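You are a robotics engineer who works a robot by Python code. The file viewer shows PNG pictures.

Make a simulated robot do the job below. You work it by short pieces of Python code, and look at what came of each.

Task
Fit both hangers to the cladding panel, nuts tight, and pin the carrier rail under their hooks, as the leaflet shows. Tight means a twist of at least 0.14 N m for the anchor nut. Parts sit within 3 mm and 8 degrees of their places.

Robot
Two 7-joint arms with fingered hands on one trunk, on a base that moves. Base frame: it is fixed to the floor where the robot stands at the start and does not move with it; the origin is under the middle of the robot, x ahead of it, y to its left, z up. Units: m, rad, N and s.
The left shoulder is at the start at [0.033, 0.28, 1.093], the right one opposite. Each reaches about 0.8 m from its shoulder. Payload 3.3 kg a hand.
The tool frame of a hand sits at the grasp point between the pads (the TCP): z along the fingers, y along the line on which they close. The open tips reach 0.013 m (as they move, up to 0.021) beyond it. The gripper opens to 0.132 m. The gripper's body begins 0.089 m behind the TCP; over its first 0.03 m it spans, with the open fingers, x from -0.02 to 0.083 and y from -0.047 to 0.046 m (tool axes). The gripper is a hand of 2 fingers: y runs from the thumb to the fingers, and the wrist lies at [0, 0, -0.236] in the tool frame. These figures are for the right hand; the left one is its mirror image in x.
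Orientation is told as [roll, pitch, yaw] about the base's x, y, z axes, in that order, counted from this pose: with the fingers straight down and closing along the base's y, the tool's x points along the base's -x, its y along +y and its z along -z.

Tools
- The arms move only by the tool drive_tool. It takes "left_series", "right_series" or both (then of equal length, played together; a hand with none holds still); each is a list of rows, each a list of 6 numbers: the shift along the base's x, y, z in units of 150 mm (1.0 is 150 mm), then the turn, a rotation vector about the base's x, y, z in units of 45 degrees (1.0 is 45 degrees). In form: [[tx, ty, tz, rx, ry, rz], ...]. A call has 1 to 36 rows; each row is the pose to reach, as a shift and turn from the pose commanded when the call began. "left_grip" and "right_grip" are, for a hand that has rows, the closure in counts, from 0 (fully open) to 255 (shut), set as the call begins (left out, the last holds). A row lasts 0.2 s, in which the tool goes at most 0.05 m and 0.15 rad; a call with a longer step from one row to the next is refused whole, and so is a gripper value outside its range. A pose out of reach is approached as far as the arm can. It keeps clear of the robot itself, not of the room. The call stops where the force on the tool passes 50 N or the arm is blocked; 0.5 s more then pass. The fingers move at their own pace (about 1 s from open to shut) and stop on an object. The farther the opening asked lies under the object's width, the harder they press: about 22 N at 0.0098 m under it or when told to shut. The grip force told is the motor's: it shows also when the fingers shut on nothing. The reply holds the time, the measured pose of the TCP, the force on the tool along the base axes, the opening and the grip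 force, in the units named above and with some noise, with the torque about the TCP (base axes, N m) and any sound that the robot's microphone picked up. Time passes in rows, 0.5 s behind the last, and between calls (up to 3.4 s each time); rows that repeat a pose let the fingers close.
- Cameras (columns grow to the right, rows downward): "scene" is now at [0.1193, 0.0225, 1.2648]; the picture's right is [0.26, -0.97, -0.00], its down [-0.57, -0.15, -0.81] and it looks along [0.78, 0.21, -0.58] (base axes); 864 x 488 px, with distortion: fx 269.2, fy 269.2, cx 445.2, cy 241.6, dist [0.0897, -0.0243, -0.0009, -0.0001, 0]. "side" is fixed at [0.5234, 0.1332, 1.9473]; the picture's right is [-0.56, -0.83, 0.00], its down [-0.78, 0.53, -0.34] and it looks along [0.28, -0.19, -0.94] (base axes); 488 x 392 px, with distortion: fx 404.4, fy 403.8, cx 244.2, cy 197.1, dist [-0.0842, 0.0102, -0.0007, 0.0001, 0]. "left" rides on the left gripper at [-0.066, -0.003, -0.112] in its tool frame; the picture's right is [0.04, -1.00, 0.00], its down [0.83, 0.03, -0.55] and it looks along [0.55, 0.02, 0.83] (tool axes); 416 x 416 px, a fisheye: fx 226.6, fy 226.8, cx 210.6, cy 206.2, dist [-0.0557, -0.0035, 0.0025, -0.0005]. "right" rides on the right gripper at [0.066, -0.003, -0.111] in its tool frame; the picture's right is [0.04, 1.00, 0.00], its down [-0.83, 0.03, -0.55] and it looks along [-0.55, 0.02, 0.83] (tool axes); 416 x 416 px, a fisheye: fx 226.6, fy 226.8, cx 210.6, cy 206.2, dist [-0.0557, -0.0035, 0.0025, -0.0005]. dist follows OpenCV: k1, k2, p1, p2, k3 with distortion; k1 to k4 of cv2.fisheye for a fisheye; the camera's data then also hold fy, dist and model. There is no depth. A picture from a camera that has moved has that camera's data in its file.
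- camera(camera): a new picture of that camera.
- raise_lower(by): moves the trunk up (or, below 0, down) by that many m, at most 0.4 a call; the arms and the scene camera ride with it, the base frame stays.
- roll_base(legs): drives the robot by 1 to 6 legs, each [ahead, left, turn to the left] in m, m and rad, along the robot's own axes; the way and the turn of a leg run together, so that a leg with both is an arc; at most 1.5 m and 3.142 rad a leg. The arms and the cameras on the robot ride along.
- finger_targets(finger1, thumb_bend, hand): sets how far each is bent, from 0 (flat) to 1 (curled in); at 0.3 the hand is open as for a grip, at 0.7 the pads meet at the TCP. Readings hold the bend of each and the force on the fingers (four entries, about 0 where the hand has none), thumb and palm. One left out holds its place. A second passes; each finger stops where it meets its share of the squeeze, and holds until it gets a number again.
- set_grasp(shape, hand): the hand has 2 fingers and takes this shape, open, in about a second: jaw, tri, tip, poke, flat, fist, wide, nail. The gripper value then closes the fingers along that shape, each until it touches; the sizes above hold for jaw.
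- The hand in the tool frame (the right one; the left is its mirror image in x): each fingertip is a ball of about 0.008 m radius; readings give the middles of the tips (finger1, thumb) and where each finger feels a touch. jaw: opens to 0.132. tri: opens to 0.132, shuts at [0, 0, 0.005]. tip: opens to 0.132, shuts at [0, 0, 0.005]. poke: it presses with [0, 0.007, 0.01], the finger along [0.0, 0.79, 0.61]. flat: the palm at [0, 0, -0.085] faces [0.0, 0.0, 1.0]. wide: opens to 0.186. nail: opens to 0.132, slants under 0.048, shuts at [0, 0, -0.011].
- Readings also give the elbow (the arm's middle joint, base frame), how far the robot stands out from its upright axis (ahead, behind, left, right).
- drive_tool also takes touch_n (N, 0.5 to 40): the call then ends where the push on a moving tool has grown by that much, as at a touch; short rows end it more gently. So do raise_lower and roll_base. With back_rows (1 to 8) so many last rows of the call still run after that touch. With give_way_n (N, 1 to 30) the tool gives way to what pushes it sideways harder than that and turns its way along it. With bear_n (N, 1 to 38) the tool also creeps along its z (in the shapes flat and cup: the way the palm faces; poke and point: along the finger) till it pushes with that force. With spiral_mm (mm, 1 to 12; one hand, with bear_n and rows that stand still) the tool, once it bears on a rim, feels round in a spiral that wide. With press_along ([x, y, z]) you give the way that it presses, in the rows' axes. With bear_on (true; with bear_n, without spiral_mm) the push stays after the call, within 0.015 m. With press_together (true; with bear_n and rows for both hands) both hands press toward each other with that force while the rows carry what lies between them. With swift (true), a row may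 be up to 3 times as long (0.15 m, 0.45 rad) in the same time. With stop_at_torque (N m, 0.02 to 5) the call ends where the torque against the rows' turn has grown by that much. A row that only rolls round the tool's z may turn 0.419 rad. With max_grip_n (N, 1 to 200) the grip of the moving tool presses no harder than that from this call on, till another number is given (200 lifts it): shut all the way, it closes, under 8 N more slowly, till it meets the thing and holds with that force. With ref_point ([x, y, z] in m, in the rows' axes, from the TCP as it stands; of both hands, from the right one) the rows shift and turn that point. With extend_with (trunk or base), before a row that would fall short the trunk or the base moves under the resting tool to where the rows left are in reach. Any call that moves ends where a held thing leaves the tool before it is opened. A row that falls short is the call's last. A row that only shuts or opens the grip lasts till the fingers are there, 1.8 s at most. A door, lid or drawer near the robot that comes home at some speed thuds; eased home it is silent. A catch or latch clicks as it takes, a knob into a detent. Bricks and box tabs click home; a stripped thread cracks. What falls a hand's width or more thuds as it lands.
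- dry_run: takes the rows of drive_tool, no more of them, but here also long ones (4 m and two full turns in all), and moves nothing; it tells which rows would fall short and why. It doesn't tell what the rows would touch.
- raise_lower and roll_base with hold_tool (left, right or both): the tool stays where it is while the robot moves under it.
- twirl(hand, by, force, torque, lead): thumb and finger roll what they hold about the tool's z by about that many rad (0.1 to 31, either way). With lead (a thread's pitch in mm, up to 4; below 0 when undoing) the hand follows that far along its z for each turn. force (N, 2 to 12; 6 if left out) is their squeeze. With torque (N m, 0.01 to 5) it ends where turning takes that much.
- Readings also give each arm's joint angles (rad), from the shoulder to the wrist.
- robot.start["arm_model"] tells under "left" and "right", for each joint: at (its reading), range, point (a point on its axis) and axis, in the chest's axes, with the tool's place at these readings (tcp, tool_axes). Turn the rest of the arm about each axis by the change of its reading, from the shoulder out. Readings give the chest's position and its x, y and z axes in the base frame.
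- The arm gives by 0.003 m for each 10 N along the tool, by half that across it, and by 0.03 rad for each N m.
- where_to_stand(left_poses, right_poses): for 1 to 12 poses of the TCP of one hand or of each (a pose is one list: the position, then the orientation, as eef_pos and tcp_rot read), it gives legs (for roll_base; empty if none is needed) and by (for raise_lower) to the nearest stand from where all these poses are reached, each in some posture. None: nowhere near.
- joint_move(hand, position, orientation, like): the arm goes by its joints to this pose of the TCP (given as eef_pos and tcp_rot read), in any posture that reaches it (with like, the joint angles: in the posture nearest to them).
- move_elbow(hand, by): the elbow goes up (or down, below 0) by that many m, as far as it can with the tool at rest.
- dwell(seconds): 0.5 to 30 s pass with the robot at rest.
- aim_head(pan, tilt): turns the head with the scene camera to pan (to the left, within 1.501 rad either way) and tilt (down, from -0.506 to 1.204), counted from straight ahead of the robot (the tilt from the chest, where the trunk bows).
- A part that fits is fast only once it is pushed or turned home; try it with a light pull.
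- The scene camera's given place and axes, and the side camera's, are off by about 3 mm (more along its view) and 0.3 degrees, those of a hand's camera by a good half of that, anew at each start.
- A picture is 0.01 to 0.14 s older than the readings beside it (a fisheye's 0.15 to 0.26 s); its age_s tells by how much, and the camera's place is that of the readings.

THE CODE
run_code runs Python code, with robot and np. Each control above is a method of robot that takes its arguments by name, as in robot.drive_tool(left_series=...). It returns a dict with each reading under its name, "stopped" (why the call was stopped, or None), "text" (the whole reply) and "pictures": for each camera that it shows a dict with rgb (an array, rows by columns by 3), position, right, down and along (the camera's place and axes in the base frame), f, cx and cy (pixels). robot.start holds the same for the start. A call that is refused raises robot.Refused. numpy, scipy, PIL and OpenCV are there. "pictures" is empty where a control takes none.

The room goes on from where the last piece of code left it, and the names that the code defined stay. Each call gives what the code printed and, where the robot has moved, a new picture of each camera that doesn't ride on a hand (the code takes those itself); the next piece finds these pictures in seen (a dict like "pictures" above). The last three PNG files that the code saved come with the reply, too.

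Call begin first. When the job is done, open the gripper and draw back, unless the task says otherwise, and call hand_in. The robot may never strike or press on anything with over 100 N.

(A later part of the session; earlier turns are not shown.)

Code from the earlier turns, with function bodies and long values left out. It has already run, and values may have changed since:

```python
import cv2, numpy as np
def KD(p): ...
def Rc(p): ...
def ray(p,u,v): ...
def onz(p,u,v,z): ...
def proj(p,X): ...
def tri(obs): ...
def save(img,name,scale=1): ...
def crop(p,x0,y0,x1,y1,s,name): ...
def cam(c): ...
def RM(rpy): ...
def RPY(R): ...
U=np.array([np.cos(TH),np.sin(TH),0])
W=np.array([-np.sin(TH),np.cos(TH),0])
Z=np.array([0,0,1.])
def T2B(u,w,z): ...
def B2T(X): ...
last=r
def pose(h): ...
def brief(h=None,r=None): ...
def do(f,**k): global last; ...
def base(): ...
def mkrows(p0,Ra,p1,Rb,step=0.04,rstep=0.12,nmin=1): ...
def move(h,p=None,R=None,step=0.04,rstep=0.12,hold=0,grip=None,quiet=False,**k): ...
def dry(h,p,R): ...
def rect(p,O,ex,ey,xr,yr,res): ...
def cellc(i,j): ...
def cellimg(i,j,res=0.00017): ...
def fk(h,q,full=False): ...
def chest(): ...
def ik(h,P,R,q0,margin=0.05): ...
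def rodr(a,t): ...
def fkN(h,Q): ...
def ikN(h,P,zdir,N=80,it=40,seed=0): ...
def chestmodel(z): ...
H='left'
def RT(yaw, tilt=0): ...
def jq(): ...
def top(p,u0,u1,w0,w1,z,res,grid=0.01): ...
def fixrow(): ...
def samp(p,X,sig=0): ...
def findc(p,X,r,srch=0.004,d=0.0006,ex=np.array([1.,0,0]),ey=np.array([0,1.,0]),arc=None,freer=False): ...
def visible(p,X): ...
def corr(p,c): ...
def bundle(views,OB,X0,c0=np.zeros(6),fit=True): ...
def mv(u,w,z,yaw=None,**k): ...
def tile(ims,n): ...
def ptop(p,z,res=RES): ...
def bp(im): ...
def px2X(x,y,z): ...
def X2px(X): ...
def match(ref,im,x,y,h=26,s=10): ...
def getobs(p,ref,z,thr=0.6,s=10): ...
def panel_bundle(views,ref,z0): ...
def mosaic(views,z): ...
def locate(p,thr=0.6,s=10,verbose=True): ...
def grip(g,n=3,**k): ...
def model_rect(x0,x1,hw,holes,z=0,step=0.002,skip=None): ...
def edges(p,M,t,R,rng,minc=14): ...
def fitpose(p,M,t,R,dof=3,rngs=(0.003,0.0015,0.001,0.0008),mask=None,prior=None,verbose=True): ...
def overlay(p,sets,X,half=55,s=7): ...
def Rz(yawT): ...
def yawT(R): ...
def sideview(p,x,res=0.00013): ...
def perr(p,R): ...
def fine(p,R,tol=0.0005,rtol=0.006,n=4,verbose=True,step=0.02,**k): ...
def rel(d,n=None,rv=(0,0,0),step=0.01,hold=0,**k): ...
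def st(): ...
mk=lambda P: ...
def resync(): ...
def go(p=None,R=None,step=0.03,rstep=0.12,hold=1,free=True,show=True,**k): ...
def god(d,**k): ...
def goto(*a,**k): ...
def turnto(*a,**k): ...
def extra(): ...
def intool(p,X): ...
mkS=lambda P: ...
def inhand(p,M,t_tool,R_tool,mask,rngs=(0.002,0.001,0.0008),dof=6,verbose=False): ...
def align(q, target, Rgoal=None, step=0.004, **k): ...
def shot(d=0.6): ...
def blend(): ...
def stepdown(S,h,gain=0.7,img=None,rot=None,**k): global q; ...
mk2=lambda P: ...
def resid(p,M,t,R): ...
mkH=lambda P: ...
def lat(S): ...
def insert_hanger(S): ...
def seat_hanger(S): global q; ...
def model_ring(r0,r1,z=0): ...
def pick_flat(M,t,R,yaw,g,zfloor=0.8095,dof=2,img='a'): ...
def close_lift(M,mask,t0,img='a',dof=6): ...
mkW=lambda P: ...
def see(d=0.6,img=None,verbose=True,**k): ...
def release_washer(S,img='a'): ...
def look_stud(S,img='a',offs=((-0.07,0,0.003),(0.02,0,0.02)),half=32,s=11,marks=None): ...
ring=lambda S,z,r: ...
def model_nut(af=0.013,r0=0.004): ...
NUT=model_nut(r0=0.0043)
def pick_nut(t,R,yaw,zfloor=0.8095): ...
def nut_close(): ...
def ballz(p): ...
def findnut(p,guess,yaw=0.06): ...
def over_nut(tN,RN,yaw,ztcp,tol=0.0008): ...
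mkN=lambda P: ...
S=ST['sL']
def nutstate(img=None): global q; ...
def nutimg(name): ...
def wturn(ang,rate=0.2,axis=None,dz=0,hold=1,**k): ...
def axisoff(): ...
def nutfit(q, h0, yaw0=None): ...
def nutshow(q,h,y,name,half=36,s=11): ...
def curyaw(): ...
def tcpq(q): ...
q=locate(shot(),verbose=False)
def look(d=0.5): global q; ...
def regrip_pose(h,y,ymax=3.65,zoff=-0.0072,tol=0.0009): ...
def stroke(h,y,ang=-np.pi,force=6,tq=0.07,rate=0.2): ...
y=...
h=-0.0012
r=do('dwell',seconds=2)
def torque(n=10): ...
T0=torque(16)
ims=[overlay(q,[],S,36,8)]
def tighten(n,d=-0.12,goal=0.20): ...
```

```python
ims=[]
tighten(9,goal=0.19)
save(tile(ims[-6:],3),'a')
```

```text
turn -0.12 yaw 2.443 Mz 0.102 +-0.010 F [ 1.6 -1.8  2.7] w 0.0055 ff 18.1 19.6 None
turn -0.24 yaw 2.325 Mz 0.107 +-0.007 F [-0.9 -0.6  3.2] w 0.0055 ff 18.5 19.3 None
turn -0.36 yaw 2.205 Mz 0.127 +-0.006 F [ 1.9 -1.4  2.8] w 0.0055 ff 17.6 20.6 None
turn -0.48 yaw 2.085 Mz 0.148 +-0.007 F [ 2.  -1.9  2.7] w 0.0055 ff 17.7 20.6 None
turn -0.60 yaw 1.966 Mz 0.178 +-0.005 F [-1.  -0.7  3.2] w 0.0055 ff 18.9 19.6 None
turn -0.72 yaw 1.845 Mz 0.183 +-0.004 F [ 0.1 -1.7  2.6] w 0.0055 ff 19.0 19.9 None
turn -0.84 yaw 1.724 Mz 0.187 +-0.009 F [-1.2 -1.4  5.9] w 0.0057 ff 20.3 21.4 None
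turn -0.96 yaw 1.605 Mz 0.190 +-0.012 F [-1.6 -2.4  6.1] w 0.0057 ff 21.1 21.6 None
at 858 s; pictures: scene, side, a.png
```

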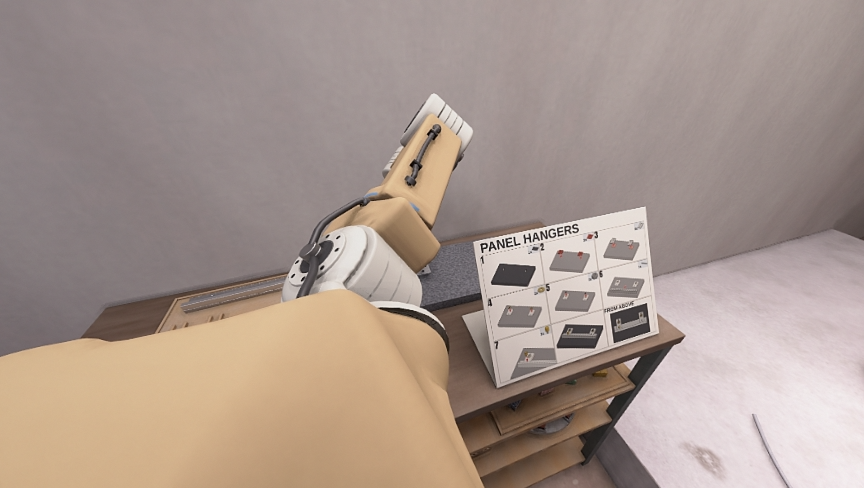

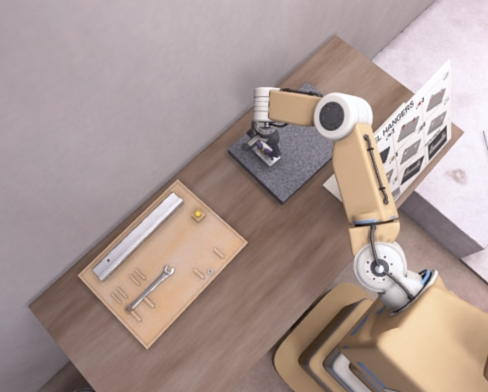

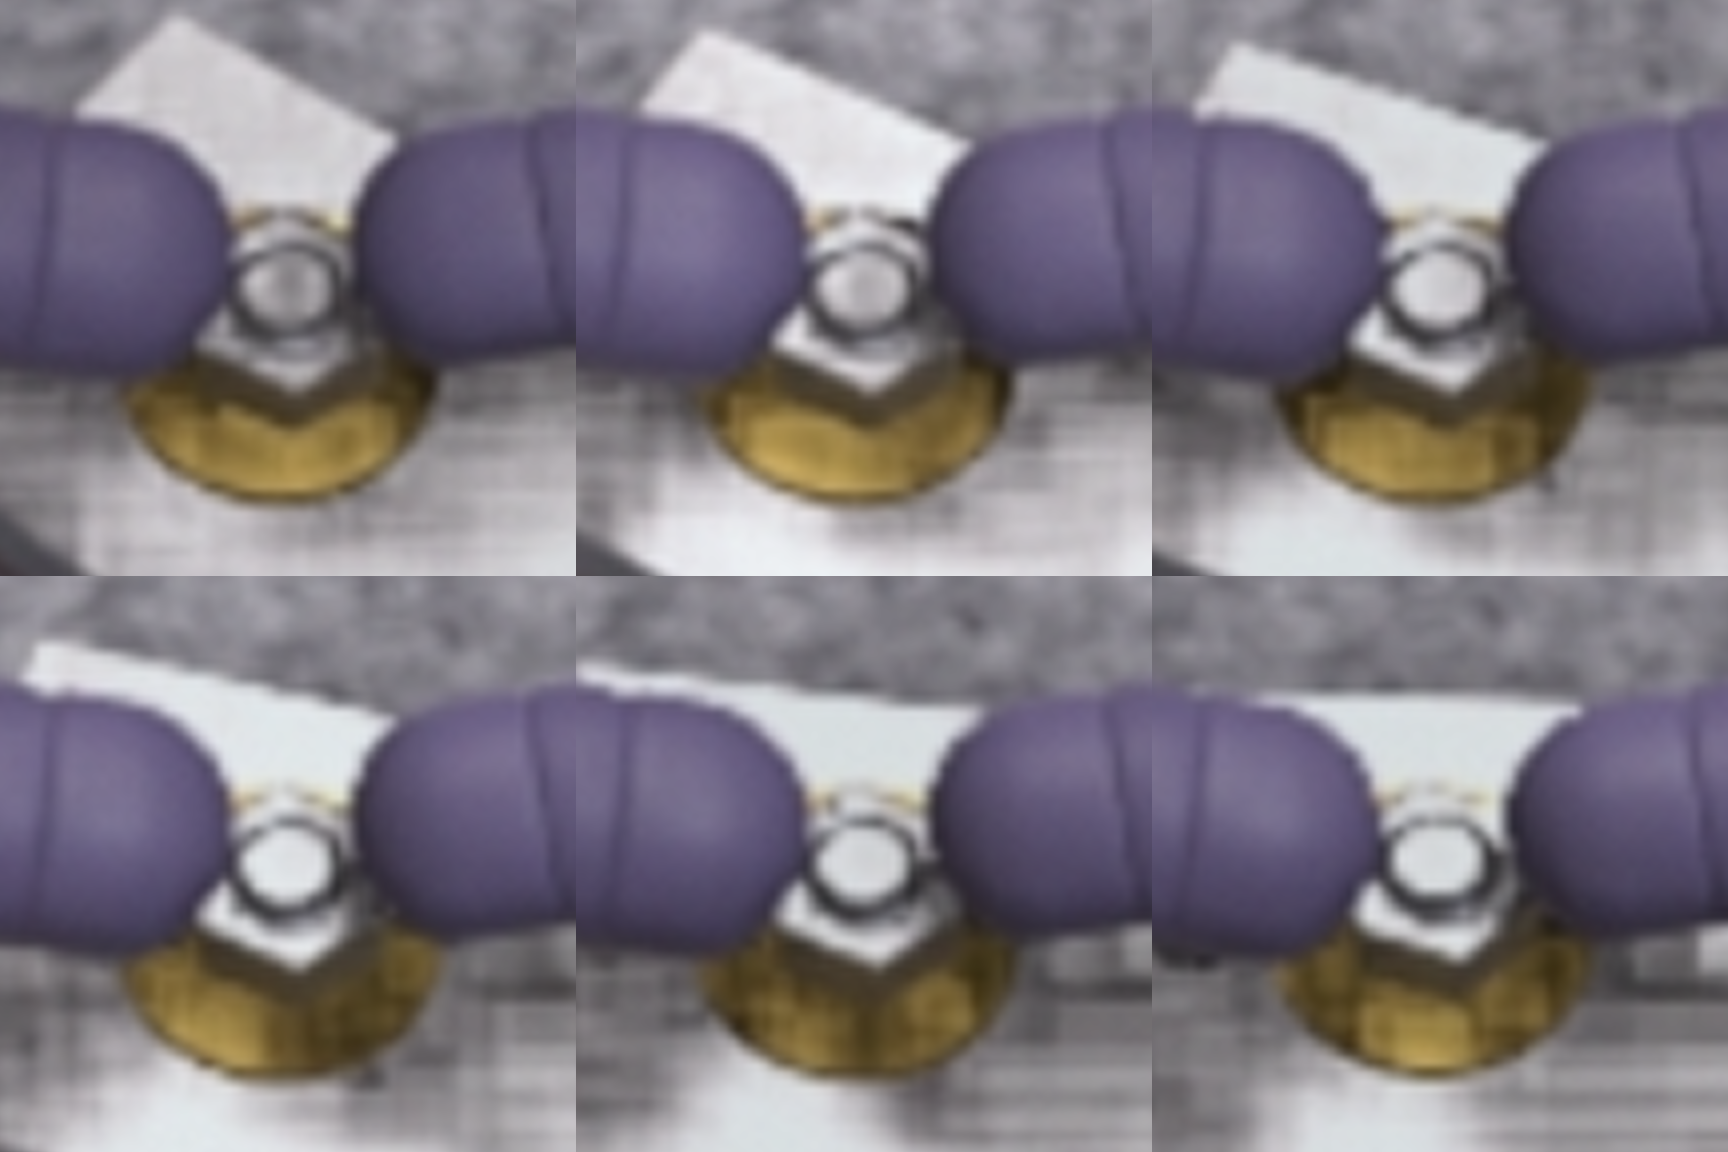

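```python
god(0*Z,hold=3,left_grip=208); look()
hn,y,s=nutfit(q,-0.001); print(hn,y,curyaw()%(np.pi/3)); ims=[nutshow(q,hn,y,None,36,8)]; y_before=y
h=-0.0014
regrip_pose(h,y,ymax=3.2,zoff=-0.008)
god(0*Z,hold=6,left_grip=255,max_grip_n=200); look(); print(last['left_grasp_force'],torque(6))
tighten(5,d=-0.08,goal=0.215)
god(0*Z,hold=3,left_grip=208); look()
hn,y,s=nutfit(q,-0.001); print(hn,y,'nut turned',y-y_before); ims.append(nutshow(q,hn,y,None,36,8))
save(tile(ims[-6:],3),'a')
```

```text
t 860.5 T [ 0.8826 -0.3992  0.8497] rpy [0.004, 0.003, 1.807] F [ 0.2551 -0.2549 -0.1   ] M [-0.0098  0.002   0.01  ] w 0.0241 g 0.1 ff [0.0, 0.1, 0.1, 0.1, 0.0, 0.0] stop None
-0.0011999999999999988 0.8400000000000001 0.5628024488034022
  regrip yaw 2.93 off [-0.1  0.1 -0.1] tries 2
t 867.1 T [ 0.8842 -0.4011  0.8474] rpy [-0.002, 0.0, 3.134] F [-0.0579 -2.3338  0.2   ] M [ 0.0078  0.0392 -0.03  ] w 0.0081 g 5.3 ff [5.6, 0.0, 0.1, 0.1, 3.7, 0.0] stop None
4.6 (array([ 0.0173, -0.0069, -0.0133]), np.float64(0.0038490017945975053), array([-0.0971, -2.445 ,  1.3333]))
turn -0.08 yaw 2.850 Mz 0.015 +-0.008 F [-1.9 -3.2  2.9] w 0.0069 ff 20.6 18.2 None
turn -0.16 yaw 2.783 Mz 0.178 +-0.009 F [ 0.7 -2.9  2.4] w 0.0067 ff 21.3 20.1 None
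turn -0.24 yaw 2.699 Mz 0.215 +-0.011 F [ 0.3 -3.1  5.1] w 0.0067 ff 22.1 21.2 None
turn -0.32 yaw 2.622 Mz 0.248 +-0.003 F [-2.2 -2.   5.4] w 0.0067 ff 23.0 21.9 None
t 891.1 T [ 0.8823 -0.3992  0.8481] rpy [-0.005, -0.001, 2.827] F [0.3921 0.4316 0.5   ] M [ 0.0157  0.0275 -0.02  ] w 0.0239 g 0.1 ff [0.0, 0.0, 0.0, 0.0, 0.1, 0.0] stop None
-0.0021999999999999993 0.665 nut turned -0.17500000000000004
at 892 s; pictures: scene, side, a.png
```

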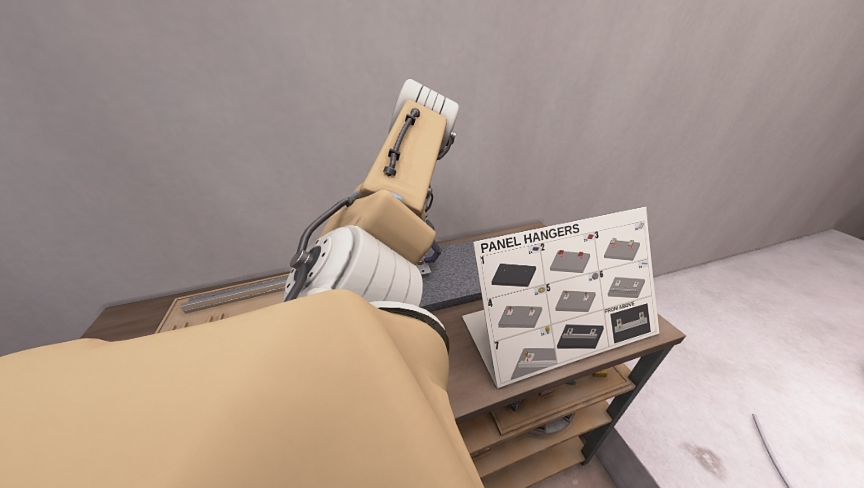

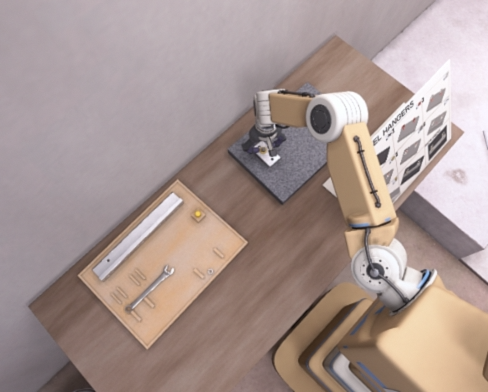

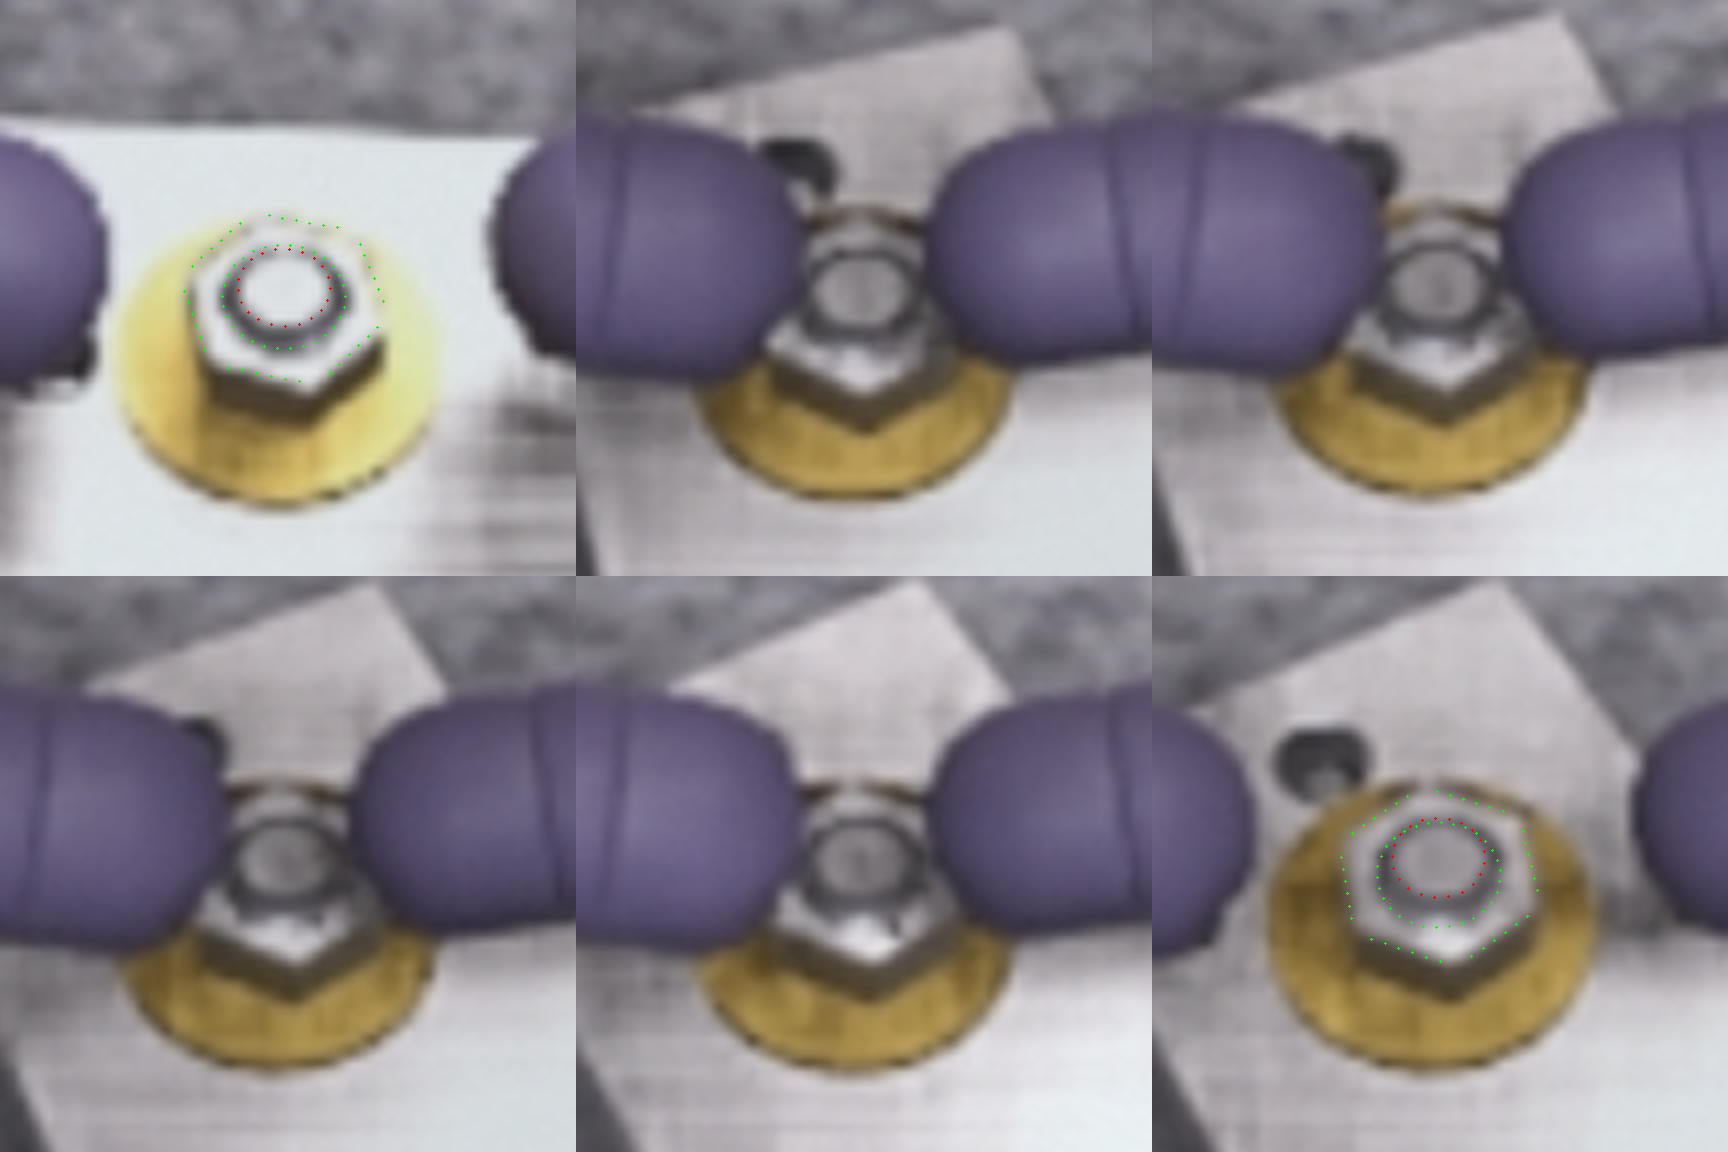

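```python
god(0.05*Z,step=0.01,show=False)
go(T2B(0.84,-0.38,0.905),RT(np.pi),show=False)
do('set_grasp',shape='tip',hand=H); grip(250,4,max_grip_n=3)
goto(0.15,0.20,-np.pi/2)
grip(215,3,max_grip_n=200)
go(T2B(0.737,-0.0345,0.85),RT(np.pi),step=0.025); jq()
p=shot(); tN,RN=findnut(p,T2B(0.738,-0.035,0.816),-0.05); print(B2T(tN),yawT(RN))
save(overlay(p,[(NUT[0]@RN.T+tN,(0,255,0))],tN,90,5),'a')
print(last['left_fingertips'])
```

```text
base T [0.152  0.1953] -1.5710000000000002 None
t 906.9 T [ 0.7365 -0.0347  0.8508] rpy [0.003, 0.003, -2.947] F [-0.4708  0.1959 -0.6   ] M [ 0.0177 -0.0137  0.    ] w 0.0208 g 0.1 ff [0.0, 0.1, 0.0, 0.1, 0.1, 0.1] stop None
q [2.34, 0.604, 2.297, 1.855, 0.318, 0.314, 2.278] elbowT [ 0.6123 -0.0066  1.3258] chestz 1.1869
[ 0.7381 -0.0355  0.816 ] 0.018219845271342905
[[0.0001, 0.0181, 0.0054], [0.0003, -0.0187, 0.0059]]
at 908 s; pictures: scene, side, a.png
```

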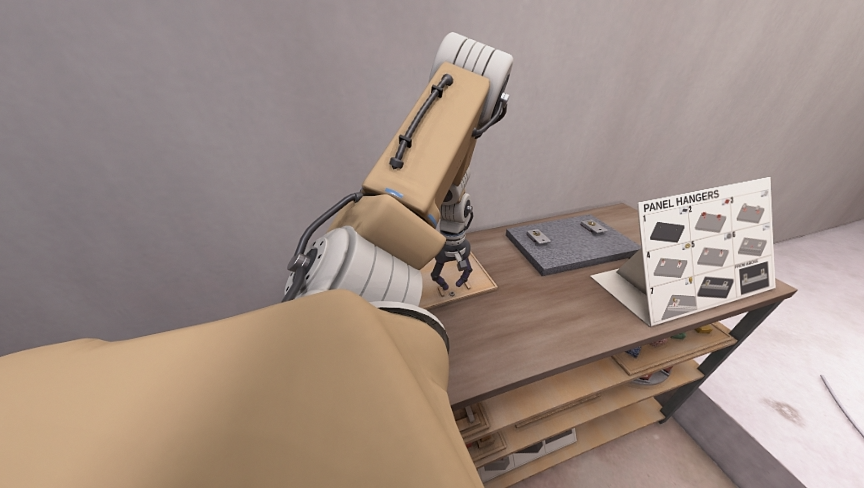

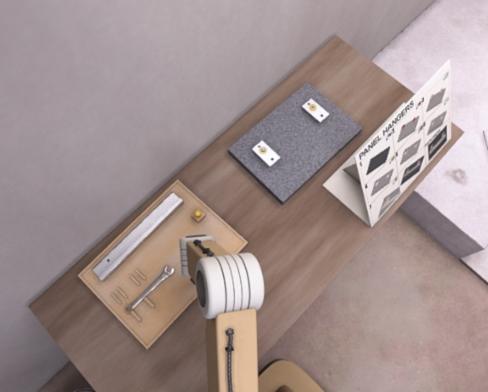

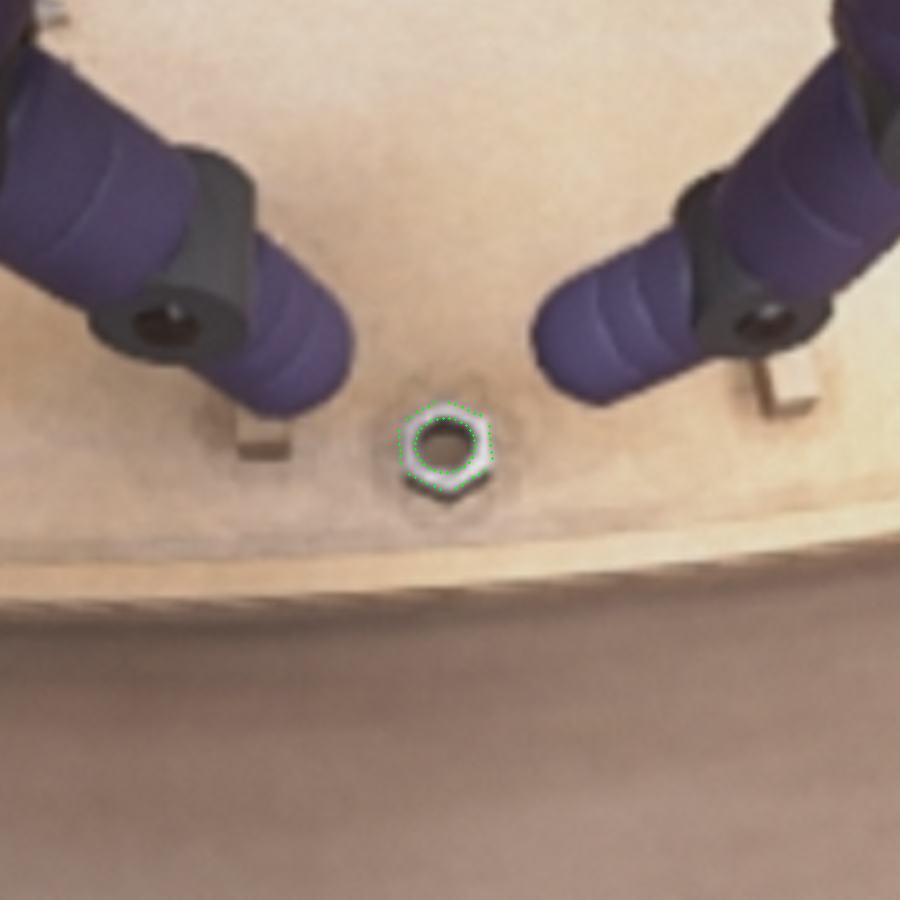

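```python
grip(236,4); ty=np.array(last['left_fingertips'][1]); print(last['left_fingertips'])
p=shot(); tN,RN=findnut(p,tN,0.0)
P,Rt=p['tcp']; e=tN+0.013*Z-(P+Rt@ty); god(e,step=0.005,show=False)
p=shot(); P,Rt=p['tcp']; e=tN+0.009*Z-(P+Rt@ty); print(B2T(e)*1e3); god(e,step=0.002,show=False)
god(0*Z,hold=6,bear_n=2.5)
p=shot(); ims=[overlay(p,[],tN,60,6)]
god(0.03*U-0.003*W,step=0.002,hold=1,bear_n=2.5)
p=shot(); ims.append(overlay(p,[],tN+0.03*U,60,6))
save(np.hstack(ims),'a')
```

```text
[[0.0005, 0.0122, 0.0052], [-0.0001, -0.0128, 0.0053]]
[-0.0775 -0.4669 -3.7585]
t 913.8 T [ 0.738  -0.05    0.8306] rpy [0.001, 0.003, -2.949] F [-0.5486 -1.2161  3.2   ] M [0.0529 0.0098 0.    ] w 0.0102 g 0.0 ff [0.0, 0.0, 0.1, 0.1, 2.7, 0.1] stop None
t 918.2 T [ 0.7682 -0.0521  0.8299] rpy [-0.001, 0.001, -2.947] F [ 0.549   0.1963 -0.1   ] M [0.0059 0.0294 0.    ] w 0.012 g 0.0 ff [0.1, 0.1, 0.0, 0.1, 0.0, 0.0] stop None
at 919 s; pictures: scene, side, a.png
```

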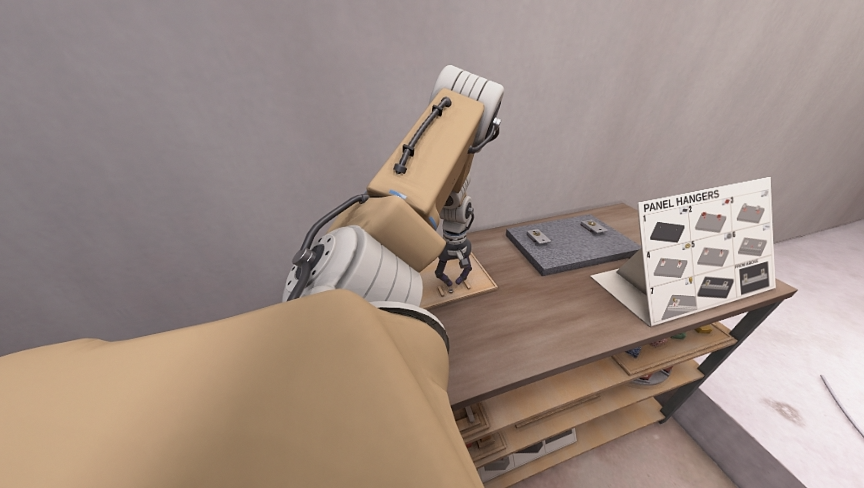

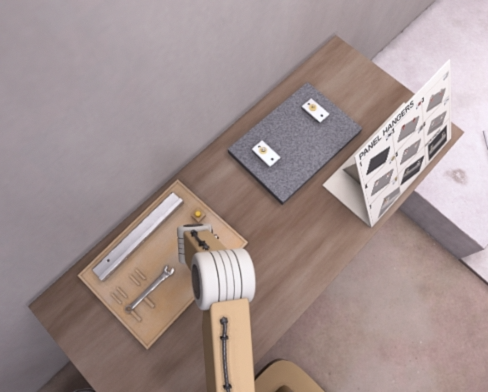

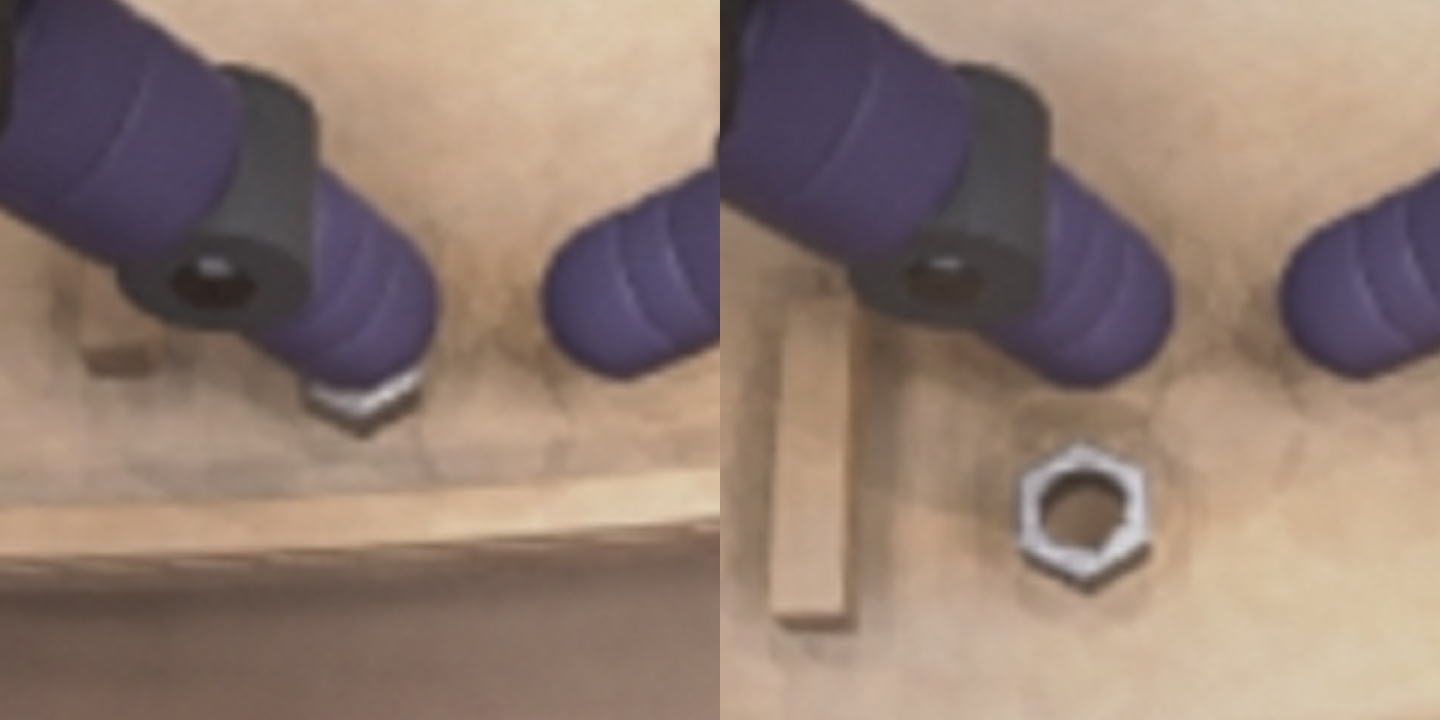

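```python
tN,RN=findnut(p,T2B(0.750,-0.037,0.816),0.0); print(B2T(tN),yawT(RN))
god(0.012*Z,step=0.006,show=False)
grip(247,3); print(last['left_fingertips'],last['left_width'])
p=shot(); P,Rt=p['tcp']; tm=np.mean(last['left_fingertips'],0)
god(np.r_[(tN-0.017*U-(P+Rt@tm))[:2],0],step=0.01,show=False)
p=shot(); P,Rt=p['tcp']; god(np.r_[(tN-0.017*U-(P+Rt@tm))[:2],0.8245-P[2]],step=0.003,touch_n=2.5)
p=shot(); ims=[overlay(p,[],p['tcp'][0],60,6)]; print(ballz(p))
god(0.03*U-0.002*W,step=0.003,touch_n=4)
p=shot(); ims.append(overlay(p,[],p['tcp'][0],60,6)); print(ballz(p))
god(0.028*U-0.002*W,step=0.003,touch_n=4)
god(-0.006*U,step=0.003,show=False); god(0.025*Z,step=0.008,show=False)
god(0.02*U,hold=2,left_grip=205,show=False)
p=shot(); ims.append(overlay(p,[],p['tcp'][0]-0.02*Z,60,6)); print(B2T(p['tcp'][0]))
save(tile(ims,3),'a',0.85)
```

```text
[ 0.7511 -0.0363  0.816 ] 0.0405842766270883
[[0.0005, 0.0092, 0.0043], [0.0001, -0.0096, 0.0045]] 0.0053
t 925.5 T [ 0.7338 -0.0343  0.8237] rpy [0.001, 0.001, -2.947] F [-0.0979 -0.4903  0.8   ] M [-0.0275  0.0157 -0.02  ] w 0.0053 g 0.2 ff [0.1, 0.0, 0.1, 0.0, 0.0, 0.1] stop None
[np.float64(820.8), np.float64(821.3)]
t 928.9 T [ 0.7623 -0.0369  0.825 ] rpy [0.001, 0.001, -2.947] F [-0.0194 -0.608   0.2   ] M [ 0.0235 -0.0353  0.02  ] w 0.0053 g 0.0 ff [0.0, 0.0, 0.0, 0.1, 0.0, 0.0] stop None
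[np.float64(821.1), np.float64(821.7)]
t 932.2 T [ 0.7907 -0.038   0.8226] rpy [-0.001, 0.001, -2.947] F [ 0.3725  0.3335 -0.2   ] M [ 0.0078 -0.0118  0.04  ] w 0.0053 g 0.0 ff [0.0, 0.1, 0.0, 0.0, 0.0, 0.0] stop None
[ 0.8056 -0.0384  0.8514]
at 936 s; pictures: scene, side, a.png
```

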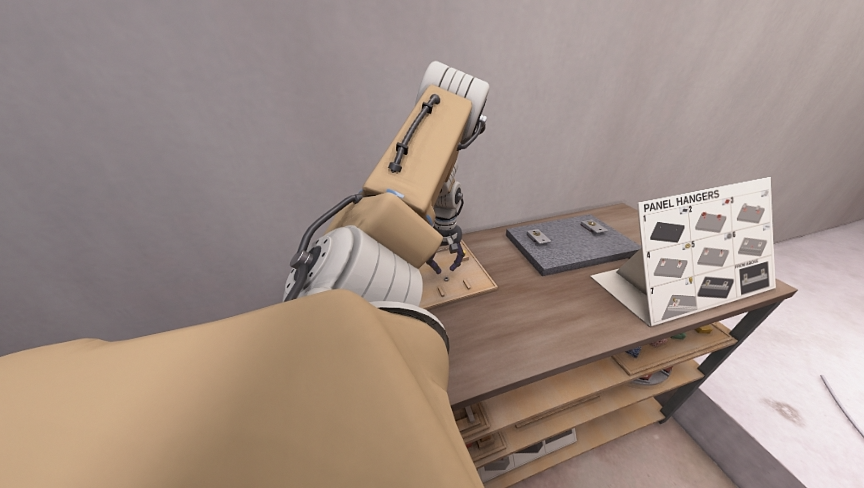

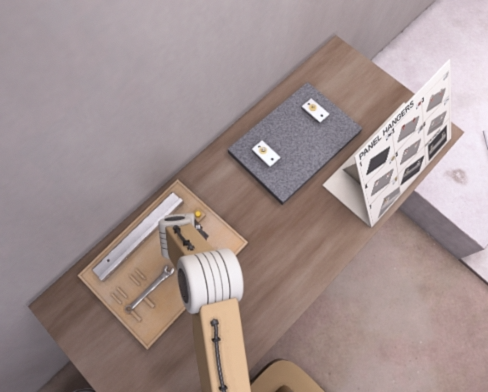

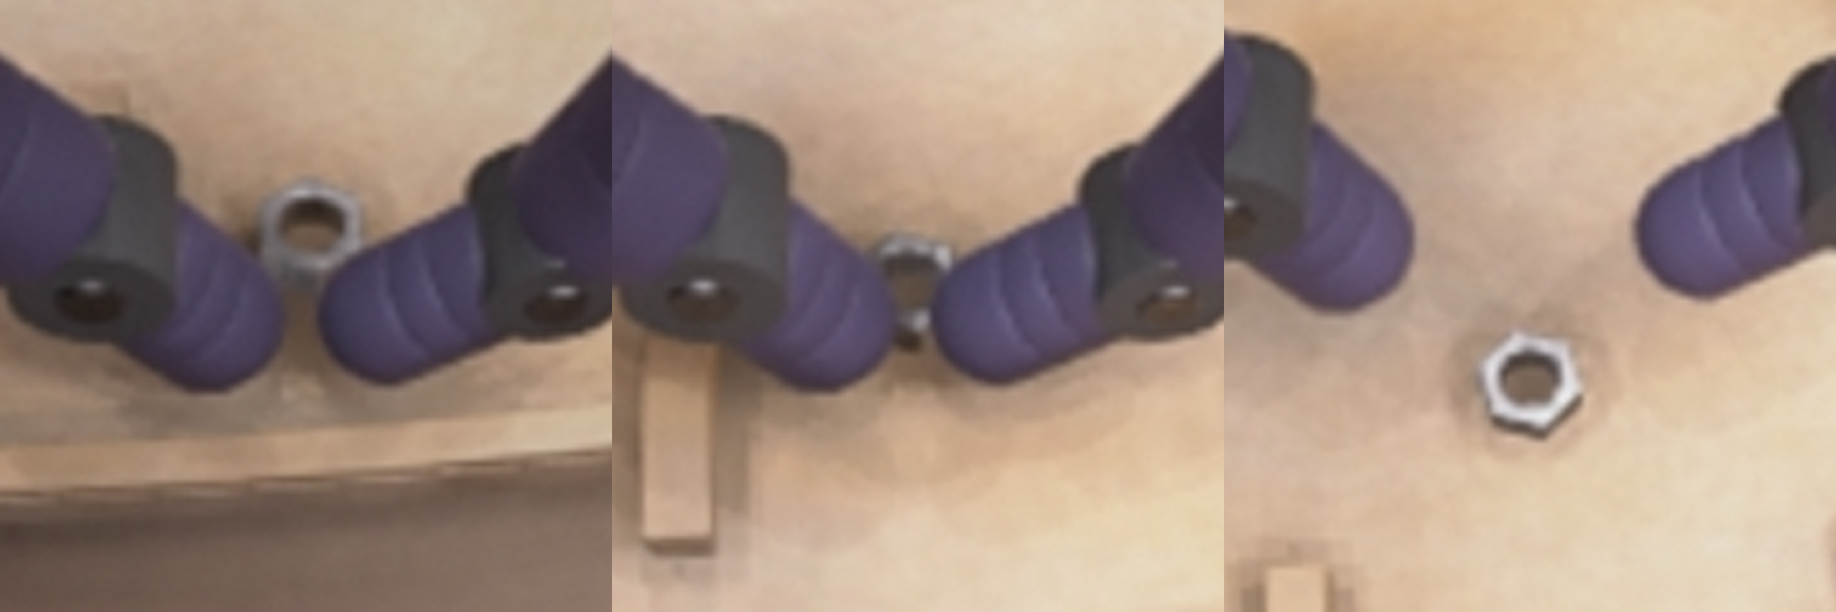

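```python
do('set_grasp',shape='nail',hand=H); r=grip(212,5); print(r['left_width'],r['left_fingertips'])
p=shot(); X,s,_=findc(p,T2B(0.80,-0.039,0.816),0.0043,0.008); tN,RN=fitpose(p,NUT,X,Rz(0.25),3,rngs=(0.0015,0.001,0.0008)); 
yn=yawT(RN); resync()
tN,RN,p=over_nut(tN,RN,np.pi+yn,0.8088,tol=0.001)
print(ballz(p),last['left_fingertips'],yawT(RN)); jq()
save(overlay(p,[(NUT[0]@RN.T+tN,(0,255,0))],p['tcp'][0]+0.007*Z,70,7),'a')
```

```text
0.0226 [[-0.0006, 0.019, -0.0112], [-0.0011, -0.02, -0.0111]]
fit n 66 med px 0.20 T [ 0.8014 -0.039   0.816 ] rpy_T [0.     0.     0.2659]
nut [ 0.8014 -0.039   0.816 ] 0.2717602880626546
off [-4.2371 -1.0317] dz -42.6
off [-0.3722  0.0939] dz -9.1
off [-2.6966  1.663 ] dz -0.4
off [-2.1766 -0.7169] dz 1.7
off [ 0.1795 -0.4838] dz 0.5
[np.float64(819.5), np.float64(819.4)] [[-0.0006, 0.019, -0.0112], [-0.0011, -0.02, -0.0111]] 0.055500129087369565
q [2.183, 0.822, 2.423, 1.511, 0.274, 0.44, 2.512] elbowT [0.6567 0.0088 1.2729] chestz 1.1865
at 948 s; pictures: scene, side, a.png
```

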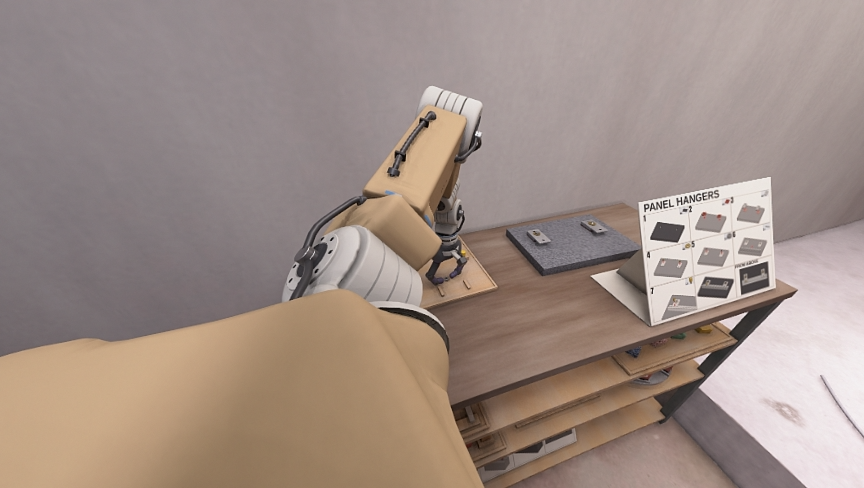

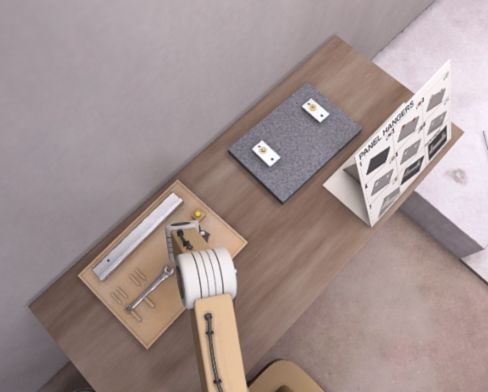

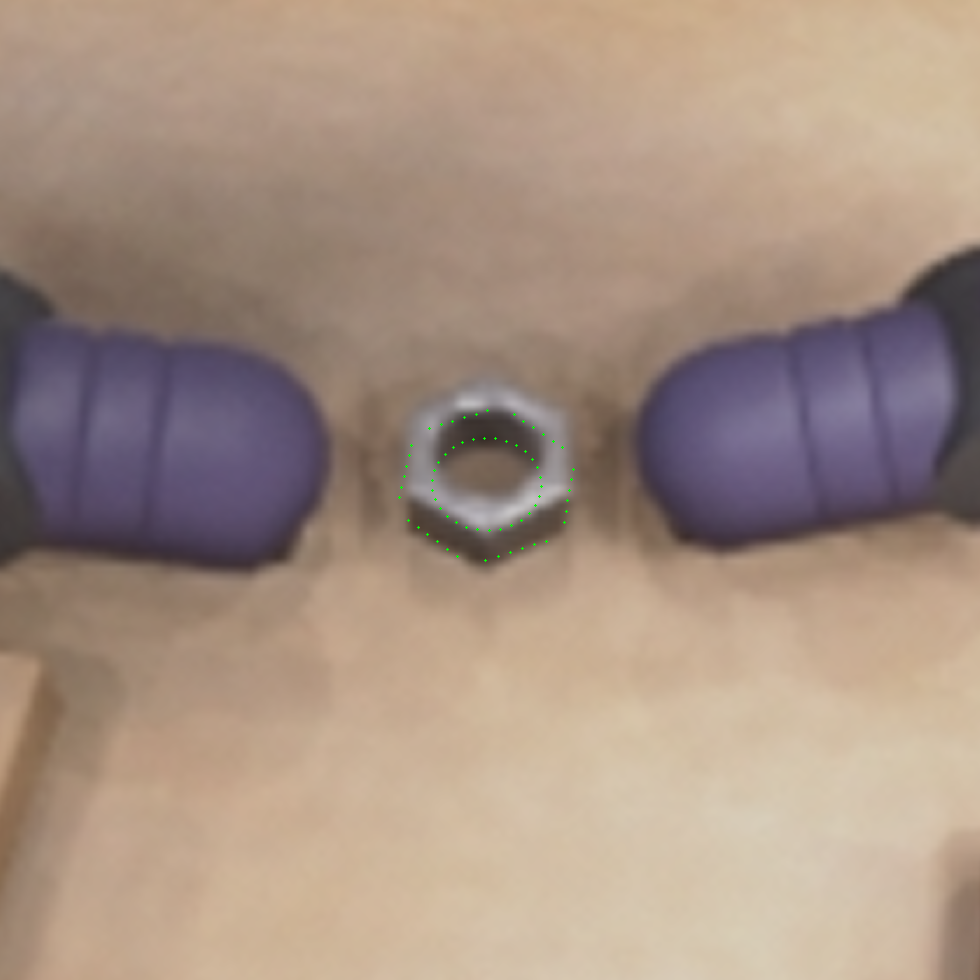

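```python
import inspect
st()
```

```text
t 948.3 T [ 0.7981 -0.0405  0.8083] rpy [-0.001, 0.003, -2.679] F [-0.1176 -0.0785  0.2   ] M [-0.0177  0.0137 -0.01  ] w 0.0226 g 0.0 ff [0.0, 0.1, 0.0, 0.0, 0.0, 0.1] stop None
at 948 s; pictures: none, as the robot has not moved
```

```python
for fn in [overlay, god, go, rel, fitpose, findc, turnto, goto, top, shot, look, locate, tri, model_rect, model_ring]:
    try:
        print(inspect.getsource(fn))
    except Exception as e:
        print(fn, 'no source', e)
p=shot()
tN,RN=findnut(p,T2B(0.8014,-0.039,0.816),0.27)
print(B2T(tN),yawT(RN), B2T(p['tcp'][0]))
save(overlay(p,[(NUT[0]@RN.T+tN)],tN,40,8),'a')
```

```text
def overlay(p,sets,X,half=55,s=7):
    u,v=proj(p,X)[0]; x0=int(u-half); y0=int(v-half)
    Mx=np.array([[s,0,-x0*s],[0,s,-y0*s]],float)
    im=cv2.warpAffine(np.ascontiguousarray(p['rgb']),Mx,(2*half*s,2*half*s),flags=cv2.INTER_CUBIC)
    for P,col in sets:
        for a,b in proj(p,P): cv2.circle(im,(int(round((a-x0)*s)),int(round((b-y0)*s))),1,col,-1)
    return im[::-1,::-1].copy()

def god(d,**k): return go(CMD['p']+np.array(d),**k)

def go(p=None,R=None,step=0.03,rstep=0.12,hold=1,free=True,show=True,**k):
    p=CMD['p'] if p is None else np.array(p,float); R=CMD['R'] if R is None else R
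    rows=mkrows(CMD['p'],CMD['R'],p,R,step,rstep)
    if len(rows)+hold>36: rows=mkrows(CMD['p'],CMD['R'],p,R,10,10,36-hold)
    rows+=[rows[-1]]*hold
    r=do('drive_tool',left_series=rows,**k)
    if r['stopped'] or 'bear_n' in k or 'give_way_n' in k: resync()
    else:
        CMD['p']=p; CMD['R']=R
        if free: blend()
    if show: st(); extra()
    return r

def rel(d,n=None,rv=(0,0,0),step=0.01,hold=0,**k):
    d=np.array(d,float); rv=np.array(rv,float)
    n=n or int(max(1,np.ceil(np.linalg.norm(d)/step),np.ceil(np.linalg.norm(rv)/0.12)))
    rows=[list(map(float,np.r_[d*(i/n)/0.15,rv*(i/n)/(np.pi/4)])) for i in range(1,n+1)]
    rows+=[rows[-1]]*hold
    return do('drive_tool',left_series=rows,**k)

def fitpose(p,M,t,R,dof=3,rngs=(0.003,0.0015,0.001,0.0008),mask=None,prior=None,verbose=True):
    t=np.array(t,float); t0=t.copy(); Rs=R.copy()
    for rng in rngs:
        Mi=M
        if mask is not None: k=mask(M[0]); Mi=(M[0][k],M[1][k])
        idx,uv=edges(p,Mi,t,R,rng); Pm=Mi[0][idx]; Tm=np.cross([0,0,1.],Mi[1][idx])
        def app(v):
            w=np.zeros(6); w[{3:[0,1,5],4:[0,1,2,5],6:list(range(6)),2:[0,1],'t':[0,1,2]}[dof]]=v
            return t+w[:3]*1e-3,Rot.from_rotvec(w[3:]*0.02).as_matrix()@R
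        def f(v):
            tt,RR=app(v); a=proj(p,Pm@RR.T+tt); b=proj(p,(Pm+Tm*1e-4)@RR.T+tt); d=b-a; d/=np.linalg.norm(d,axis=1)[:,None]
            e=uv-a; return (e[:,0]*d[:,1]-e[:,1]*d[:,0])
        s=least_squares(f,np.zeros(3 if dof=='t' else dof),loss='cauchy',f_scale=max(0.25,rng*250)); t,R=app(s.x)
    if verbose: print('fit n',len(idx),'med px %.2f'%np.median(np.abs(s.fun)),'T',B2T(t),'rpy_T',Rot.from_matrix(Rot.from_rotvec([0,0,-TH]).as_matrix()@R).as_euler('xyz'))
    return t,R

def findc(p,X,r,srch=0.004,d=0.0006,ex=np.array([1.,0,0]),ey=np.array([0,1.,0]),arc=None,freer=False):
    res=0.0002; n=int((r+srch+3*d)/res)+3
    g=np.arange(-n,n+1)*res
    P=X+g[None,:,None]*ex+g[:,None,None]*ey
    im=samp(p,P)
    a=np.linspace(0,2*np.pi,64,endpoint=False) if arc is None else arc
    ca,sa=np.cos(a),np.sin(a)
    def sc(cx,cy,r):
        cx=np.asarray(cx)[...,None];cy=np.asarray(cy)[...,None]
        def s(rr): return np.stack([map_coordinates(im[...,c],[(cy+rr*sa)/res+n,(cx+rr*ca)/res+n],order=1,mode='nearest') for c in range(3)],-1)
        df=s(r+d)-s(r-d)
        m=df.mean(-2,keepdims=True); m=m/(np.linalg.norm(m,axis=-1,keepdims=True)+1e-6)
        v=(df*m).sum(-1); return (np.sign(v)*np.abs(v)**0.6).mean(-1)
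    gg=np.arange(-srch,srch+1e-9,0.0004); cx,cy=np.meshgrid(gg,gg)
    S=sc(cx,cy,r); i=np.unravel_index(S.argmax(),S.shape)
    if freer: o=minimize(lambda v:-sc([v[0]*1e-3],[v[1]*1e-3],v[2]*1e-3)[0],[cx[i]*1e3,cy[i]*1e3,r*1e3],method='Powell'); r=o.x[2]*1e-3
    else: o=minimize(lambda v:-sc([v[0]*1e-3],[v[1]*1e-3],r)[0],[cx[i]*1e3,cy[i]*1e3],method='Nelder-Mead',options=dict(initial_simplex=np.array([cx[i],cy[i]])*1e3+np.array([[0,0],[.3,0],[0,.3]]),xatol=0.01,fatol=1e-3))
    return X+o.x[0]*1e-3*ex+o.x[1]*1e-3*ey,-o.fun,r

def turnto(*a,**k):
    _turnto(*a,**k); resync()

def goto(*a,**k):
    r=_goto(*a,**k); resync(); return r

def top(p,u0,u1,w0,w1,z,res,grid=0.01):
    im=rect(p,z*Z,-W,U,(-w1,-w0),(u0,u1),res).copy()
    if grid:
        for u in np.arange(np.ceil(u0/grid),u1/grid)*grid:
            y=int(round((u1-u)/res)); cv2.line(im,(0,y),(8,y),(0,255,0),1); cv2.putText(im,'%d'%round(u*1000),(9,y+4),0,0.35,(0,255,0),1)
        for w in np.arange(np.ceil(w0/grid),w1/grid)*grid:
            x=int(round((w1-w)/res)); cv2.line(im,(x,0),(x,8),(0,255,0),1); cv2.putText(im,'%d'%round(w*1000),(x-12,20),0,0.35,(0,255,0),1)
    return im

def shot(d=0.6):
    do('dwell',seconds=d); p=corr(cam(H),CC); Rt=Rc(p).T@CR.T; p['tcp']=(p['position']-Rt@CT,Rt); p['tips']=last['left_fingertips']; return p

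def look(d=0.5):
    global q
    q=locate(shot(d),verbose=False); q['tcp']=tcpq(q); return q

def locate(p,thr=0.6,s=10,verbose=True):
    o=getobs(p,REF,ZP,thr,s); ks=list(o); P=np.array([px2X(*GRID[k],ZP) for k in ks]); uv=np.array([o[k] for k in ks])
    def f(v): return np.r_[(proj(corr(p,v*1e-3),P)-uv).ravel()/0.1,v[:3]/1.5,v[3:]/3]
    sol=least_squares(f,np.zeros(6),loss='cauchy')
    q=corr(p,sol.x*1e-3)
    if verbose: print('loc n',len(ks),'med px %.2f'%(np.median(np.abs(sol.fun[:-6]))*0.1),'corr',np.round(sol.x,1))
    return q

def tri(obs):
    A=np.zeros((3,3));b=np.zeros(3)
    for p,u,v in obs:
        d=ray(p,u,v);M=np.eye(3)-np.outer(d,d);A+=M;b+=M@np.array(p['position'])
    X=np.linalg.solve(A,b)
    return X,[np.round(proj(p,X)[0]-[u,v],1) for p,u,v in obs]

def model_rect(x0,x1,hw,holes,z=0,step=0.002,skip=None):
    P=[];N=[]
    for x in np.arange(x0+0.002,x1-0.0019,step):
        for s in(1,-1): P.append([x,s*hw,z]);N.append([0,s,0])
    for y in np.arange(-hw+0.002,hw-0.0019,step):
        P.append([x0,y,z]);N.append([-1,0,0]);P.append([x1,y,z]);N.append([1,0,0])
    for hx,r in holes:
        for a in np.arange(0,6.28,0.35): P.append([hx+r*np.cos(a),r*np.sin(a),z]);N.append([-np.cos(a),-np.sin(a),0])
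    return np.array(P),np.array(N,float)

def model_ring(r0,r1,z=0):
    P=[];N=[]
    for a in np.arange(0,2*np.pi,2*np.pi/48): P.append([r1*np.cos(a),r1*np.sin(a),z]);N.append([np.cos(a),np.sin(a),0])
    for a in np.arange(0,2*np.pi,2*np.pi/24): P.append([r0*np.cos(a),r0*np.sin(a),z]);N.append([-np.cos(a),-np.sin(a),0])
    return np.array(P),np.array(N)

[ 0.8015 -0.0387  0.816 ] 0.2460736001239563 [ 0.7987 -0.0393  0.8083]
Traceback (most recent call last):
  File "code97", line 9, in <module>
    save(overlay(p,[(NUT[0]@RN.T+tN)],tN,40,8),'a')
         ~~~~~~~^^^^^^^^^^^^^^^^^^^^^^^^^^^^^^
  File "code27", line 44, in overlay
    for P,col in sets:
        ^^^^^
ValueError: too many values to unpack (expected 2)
at 949 s; pictures: scene, side
```

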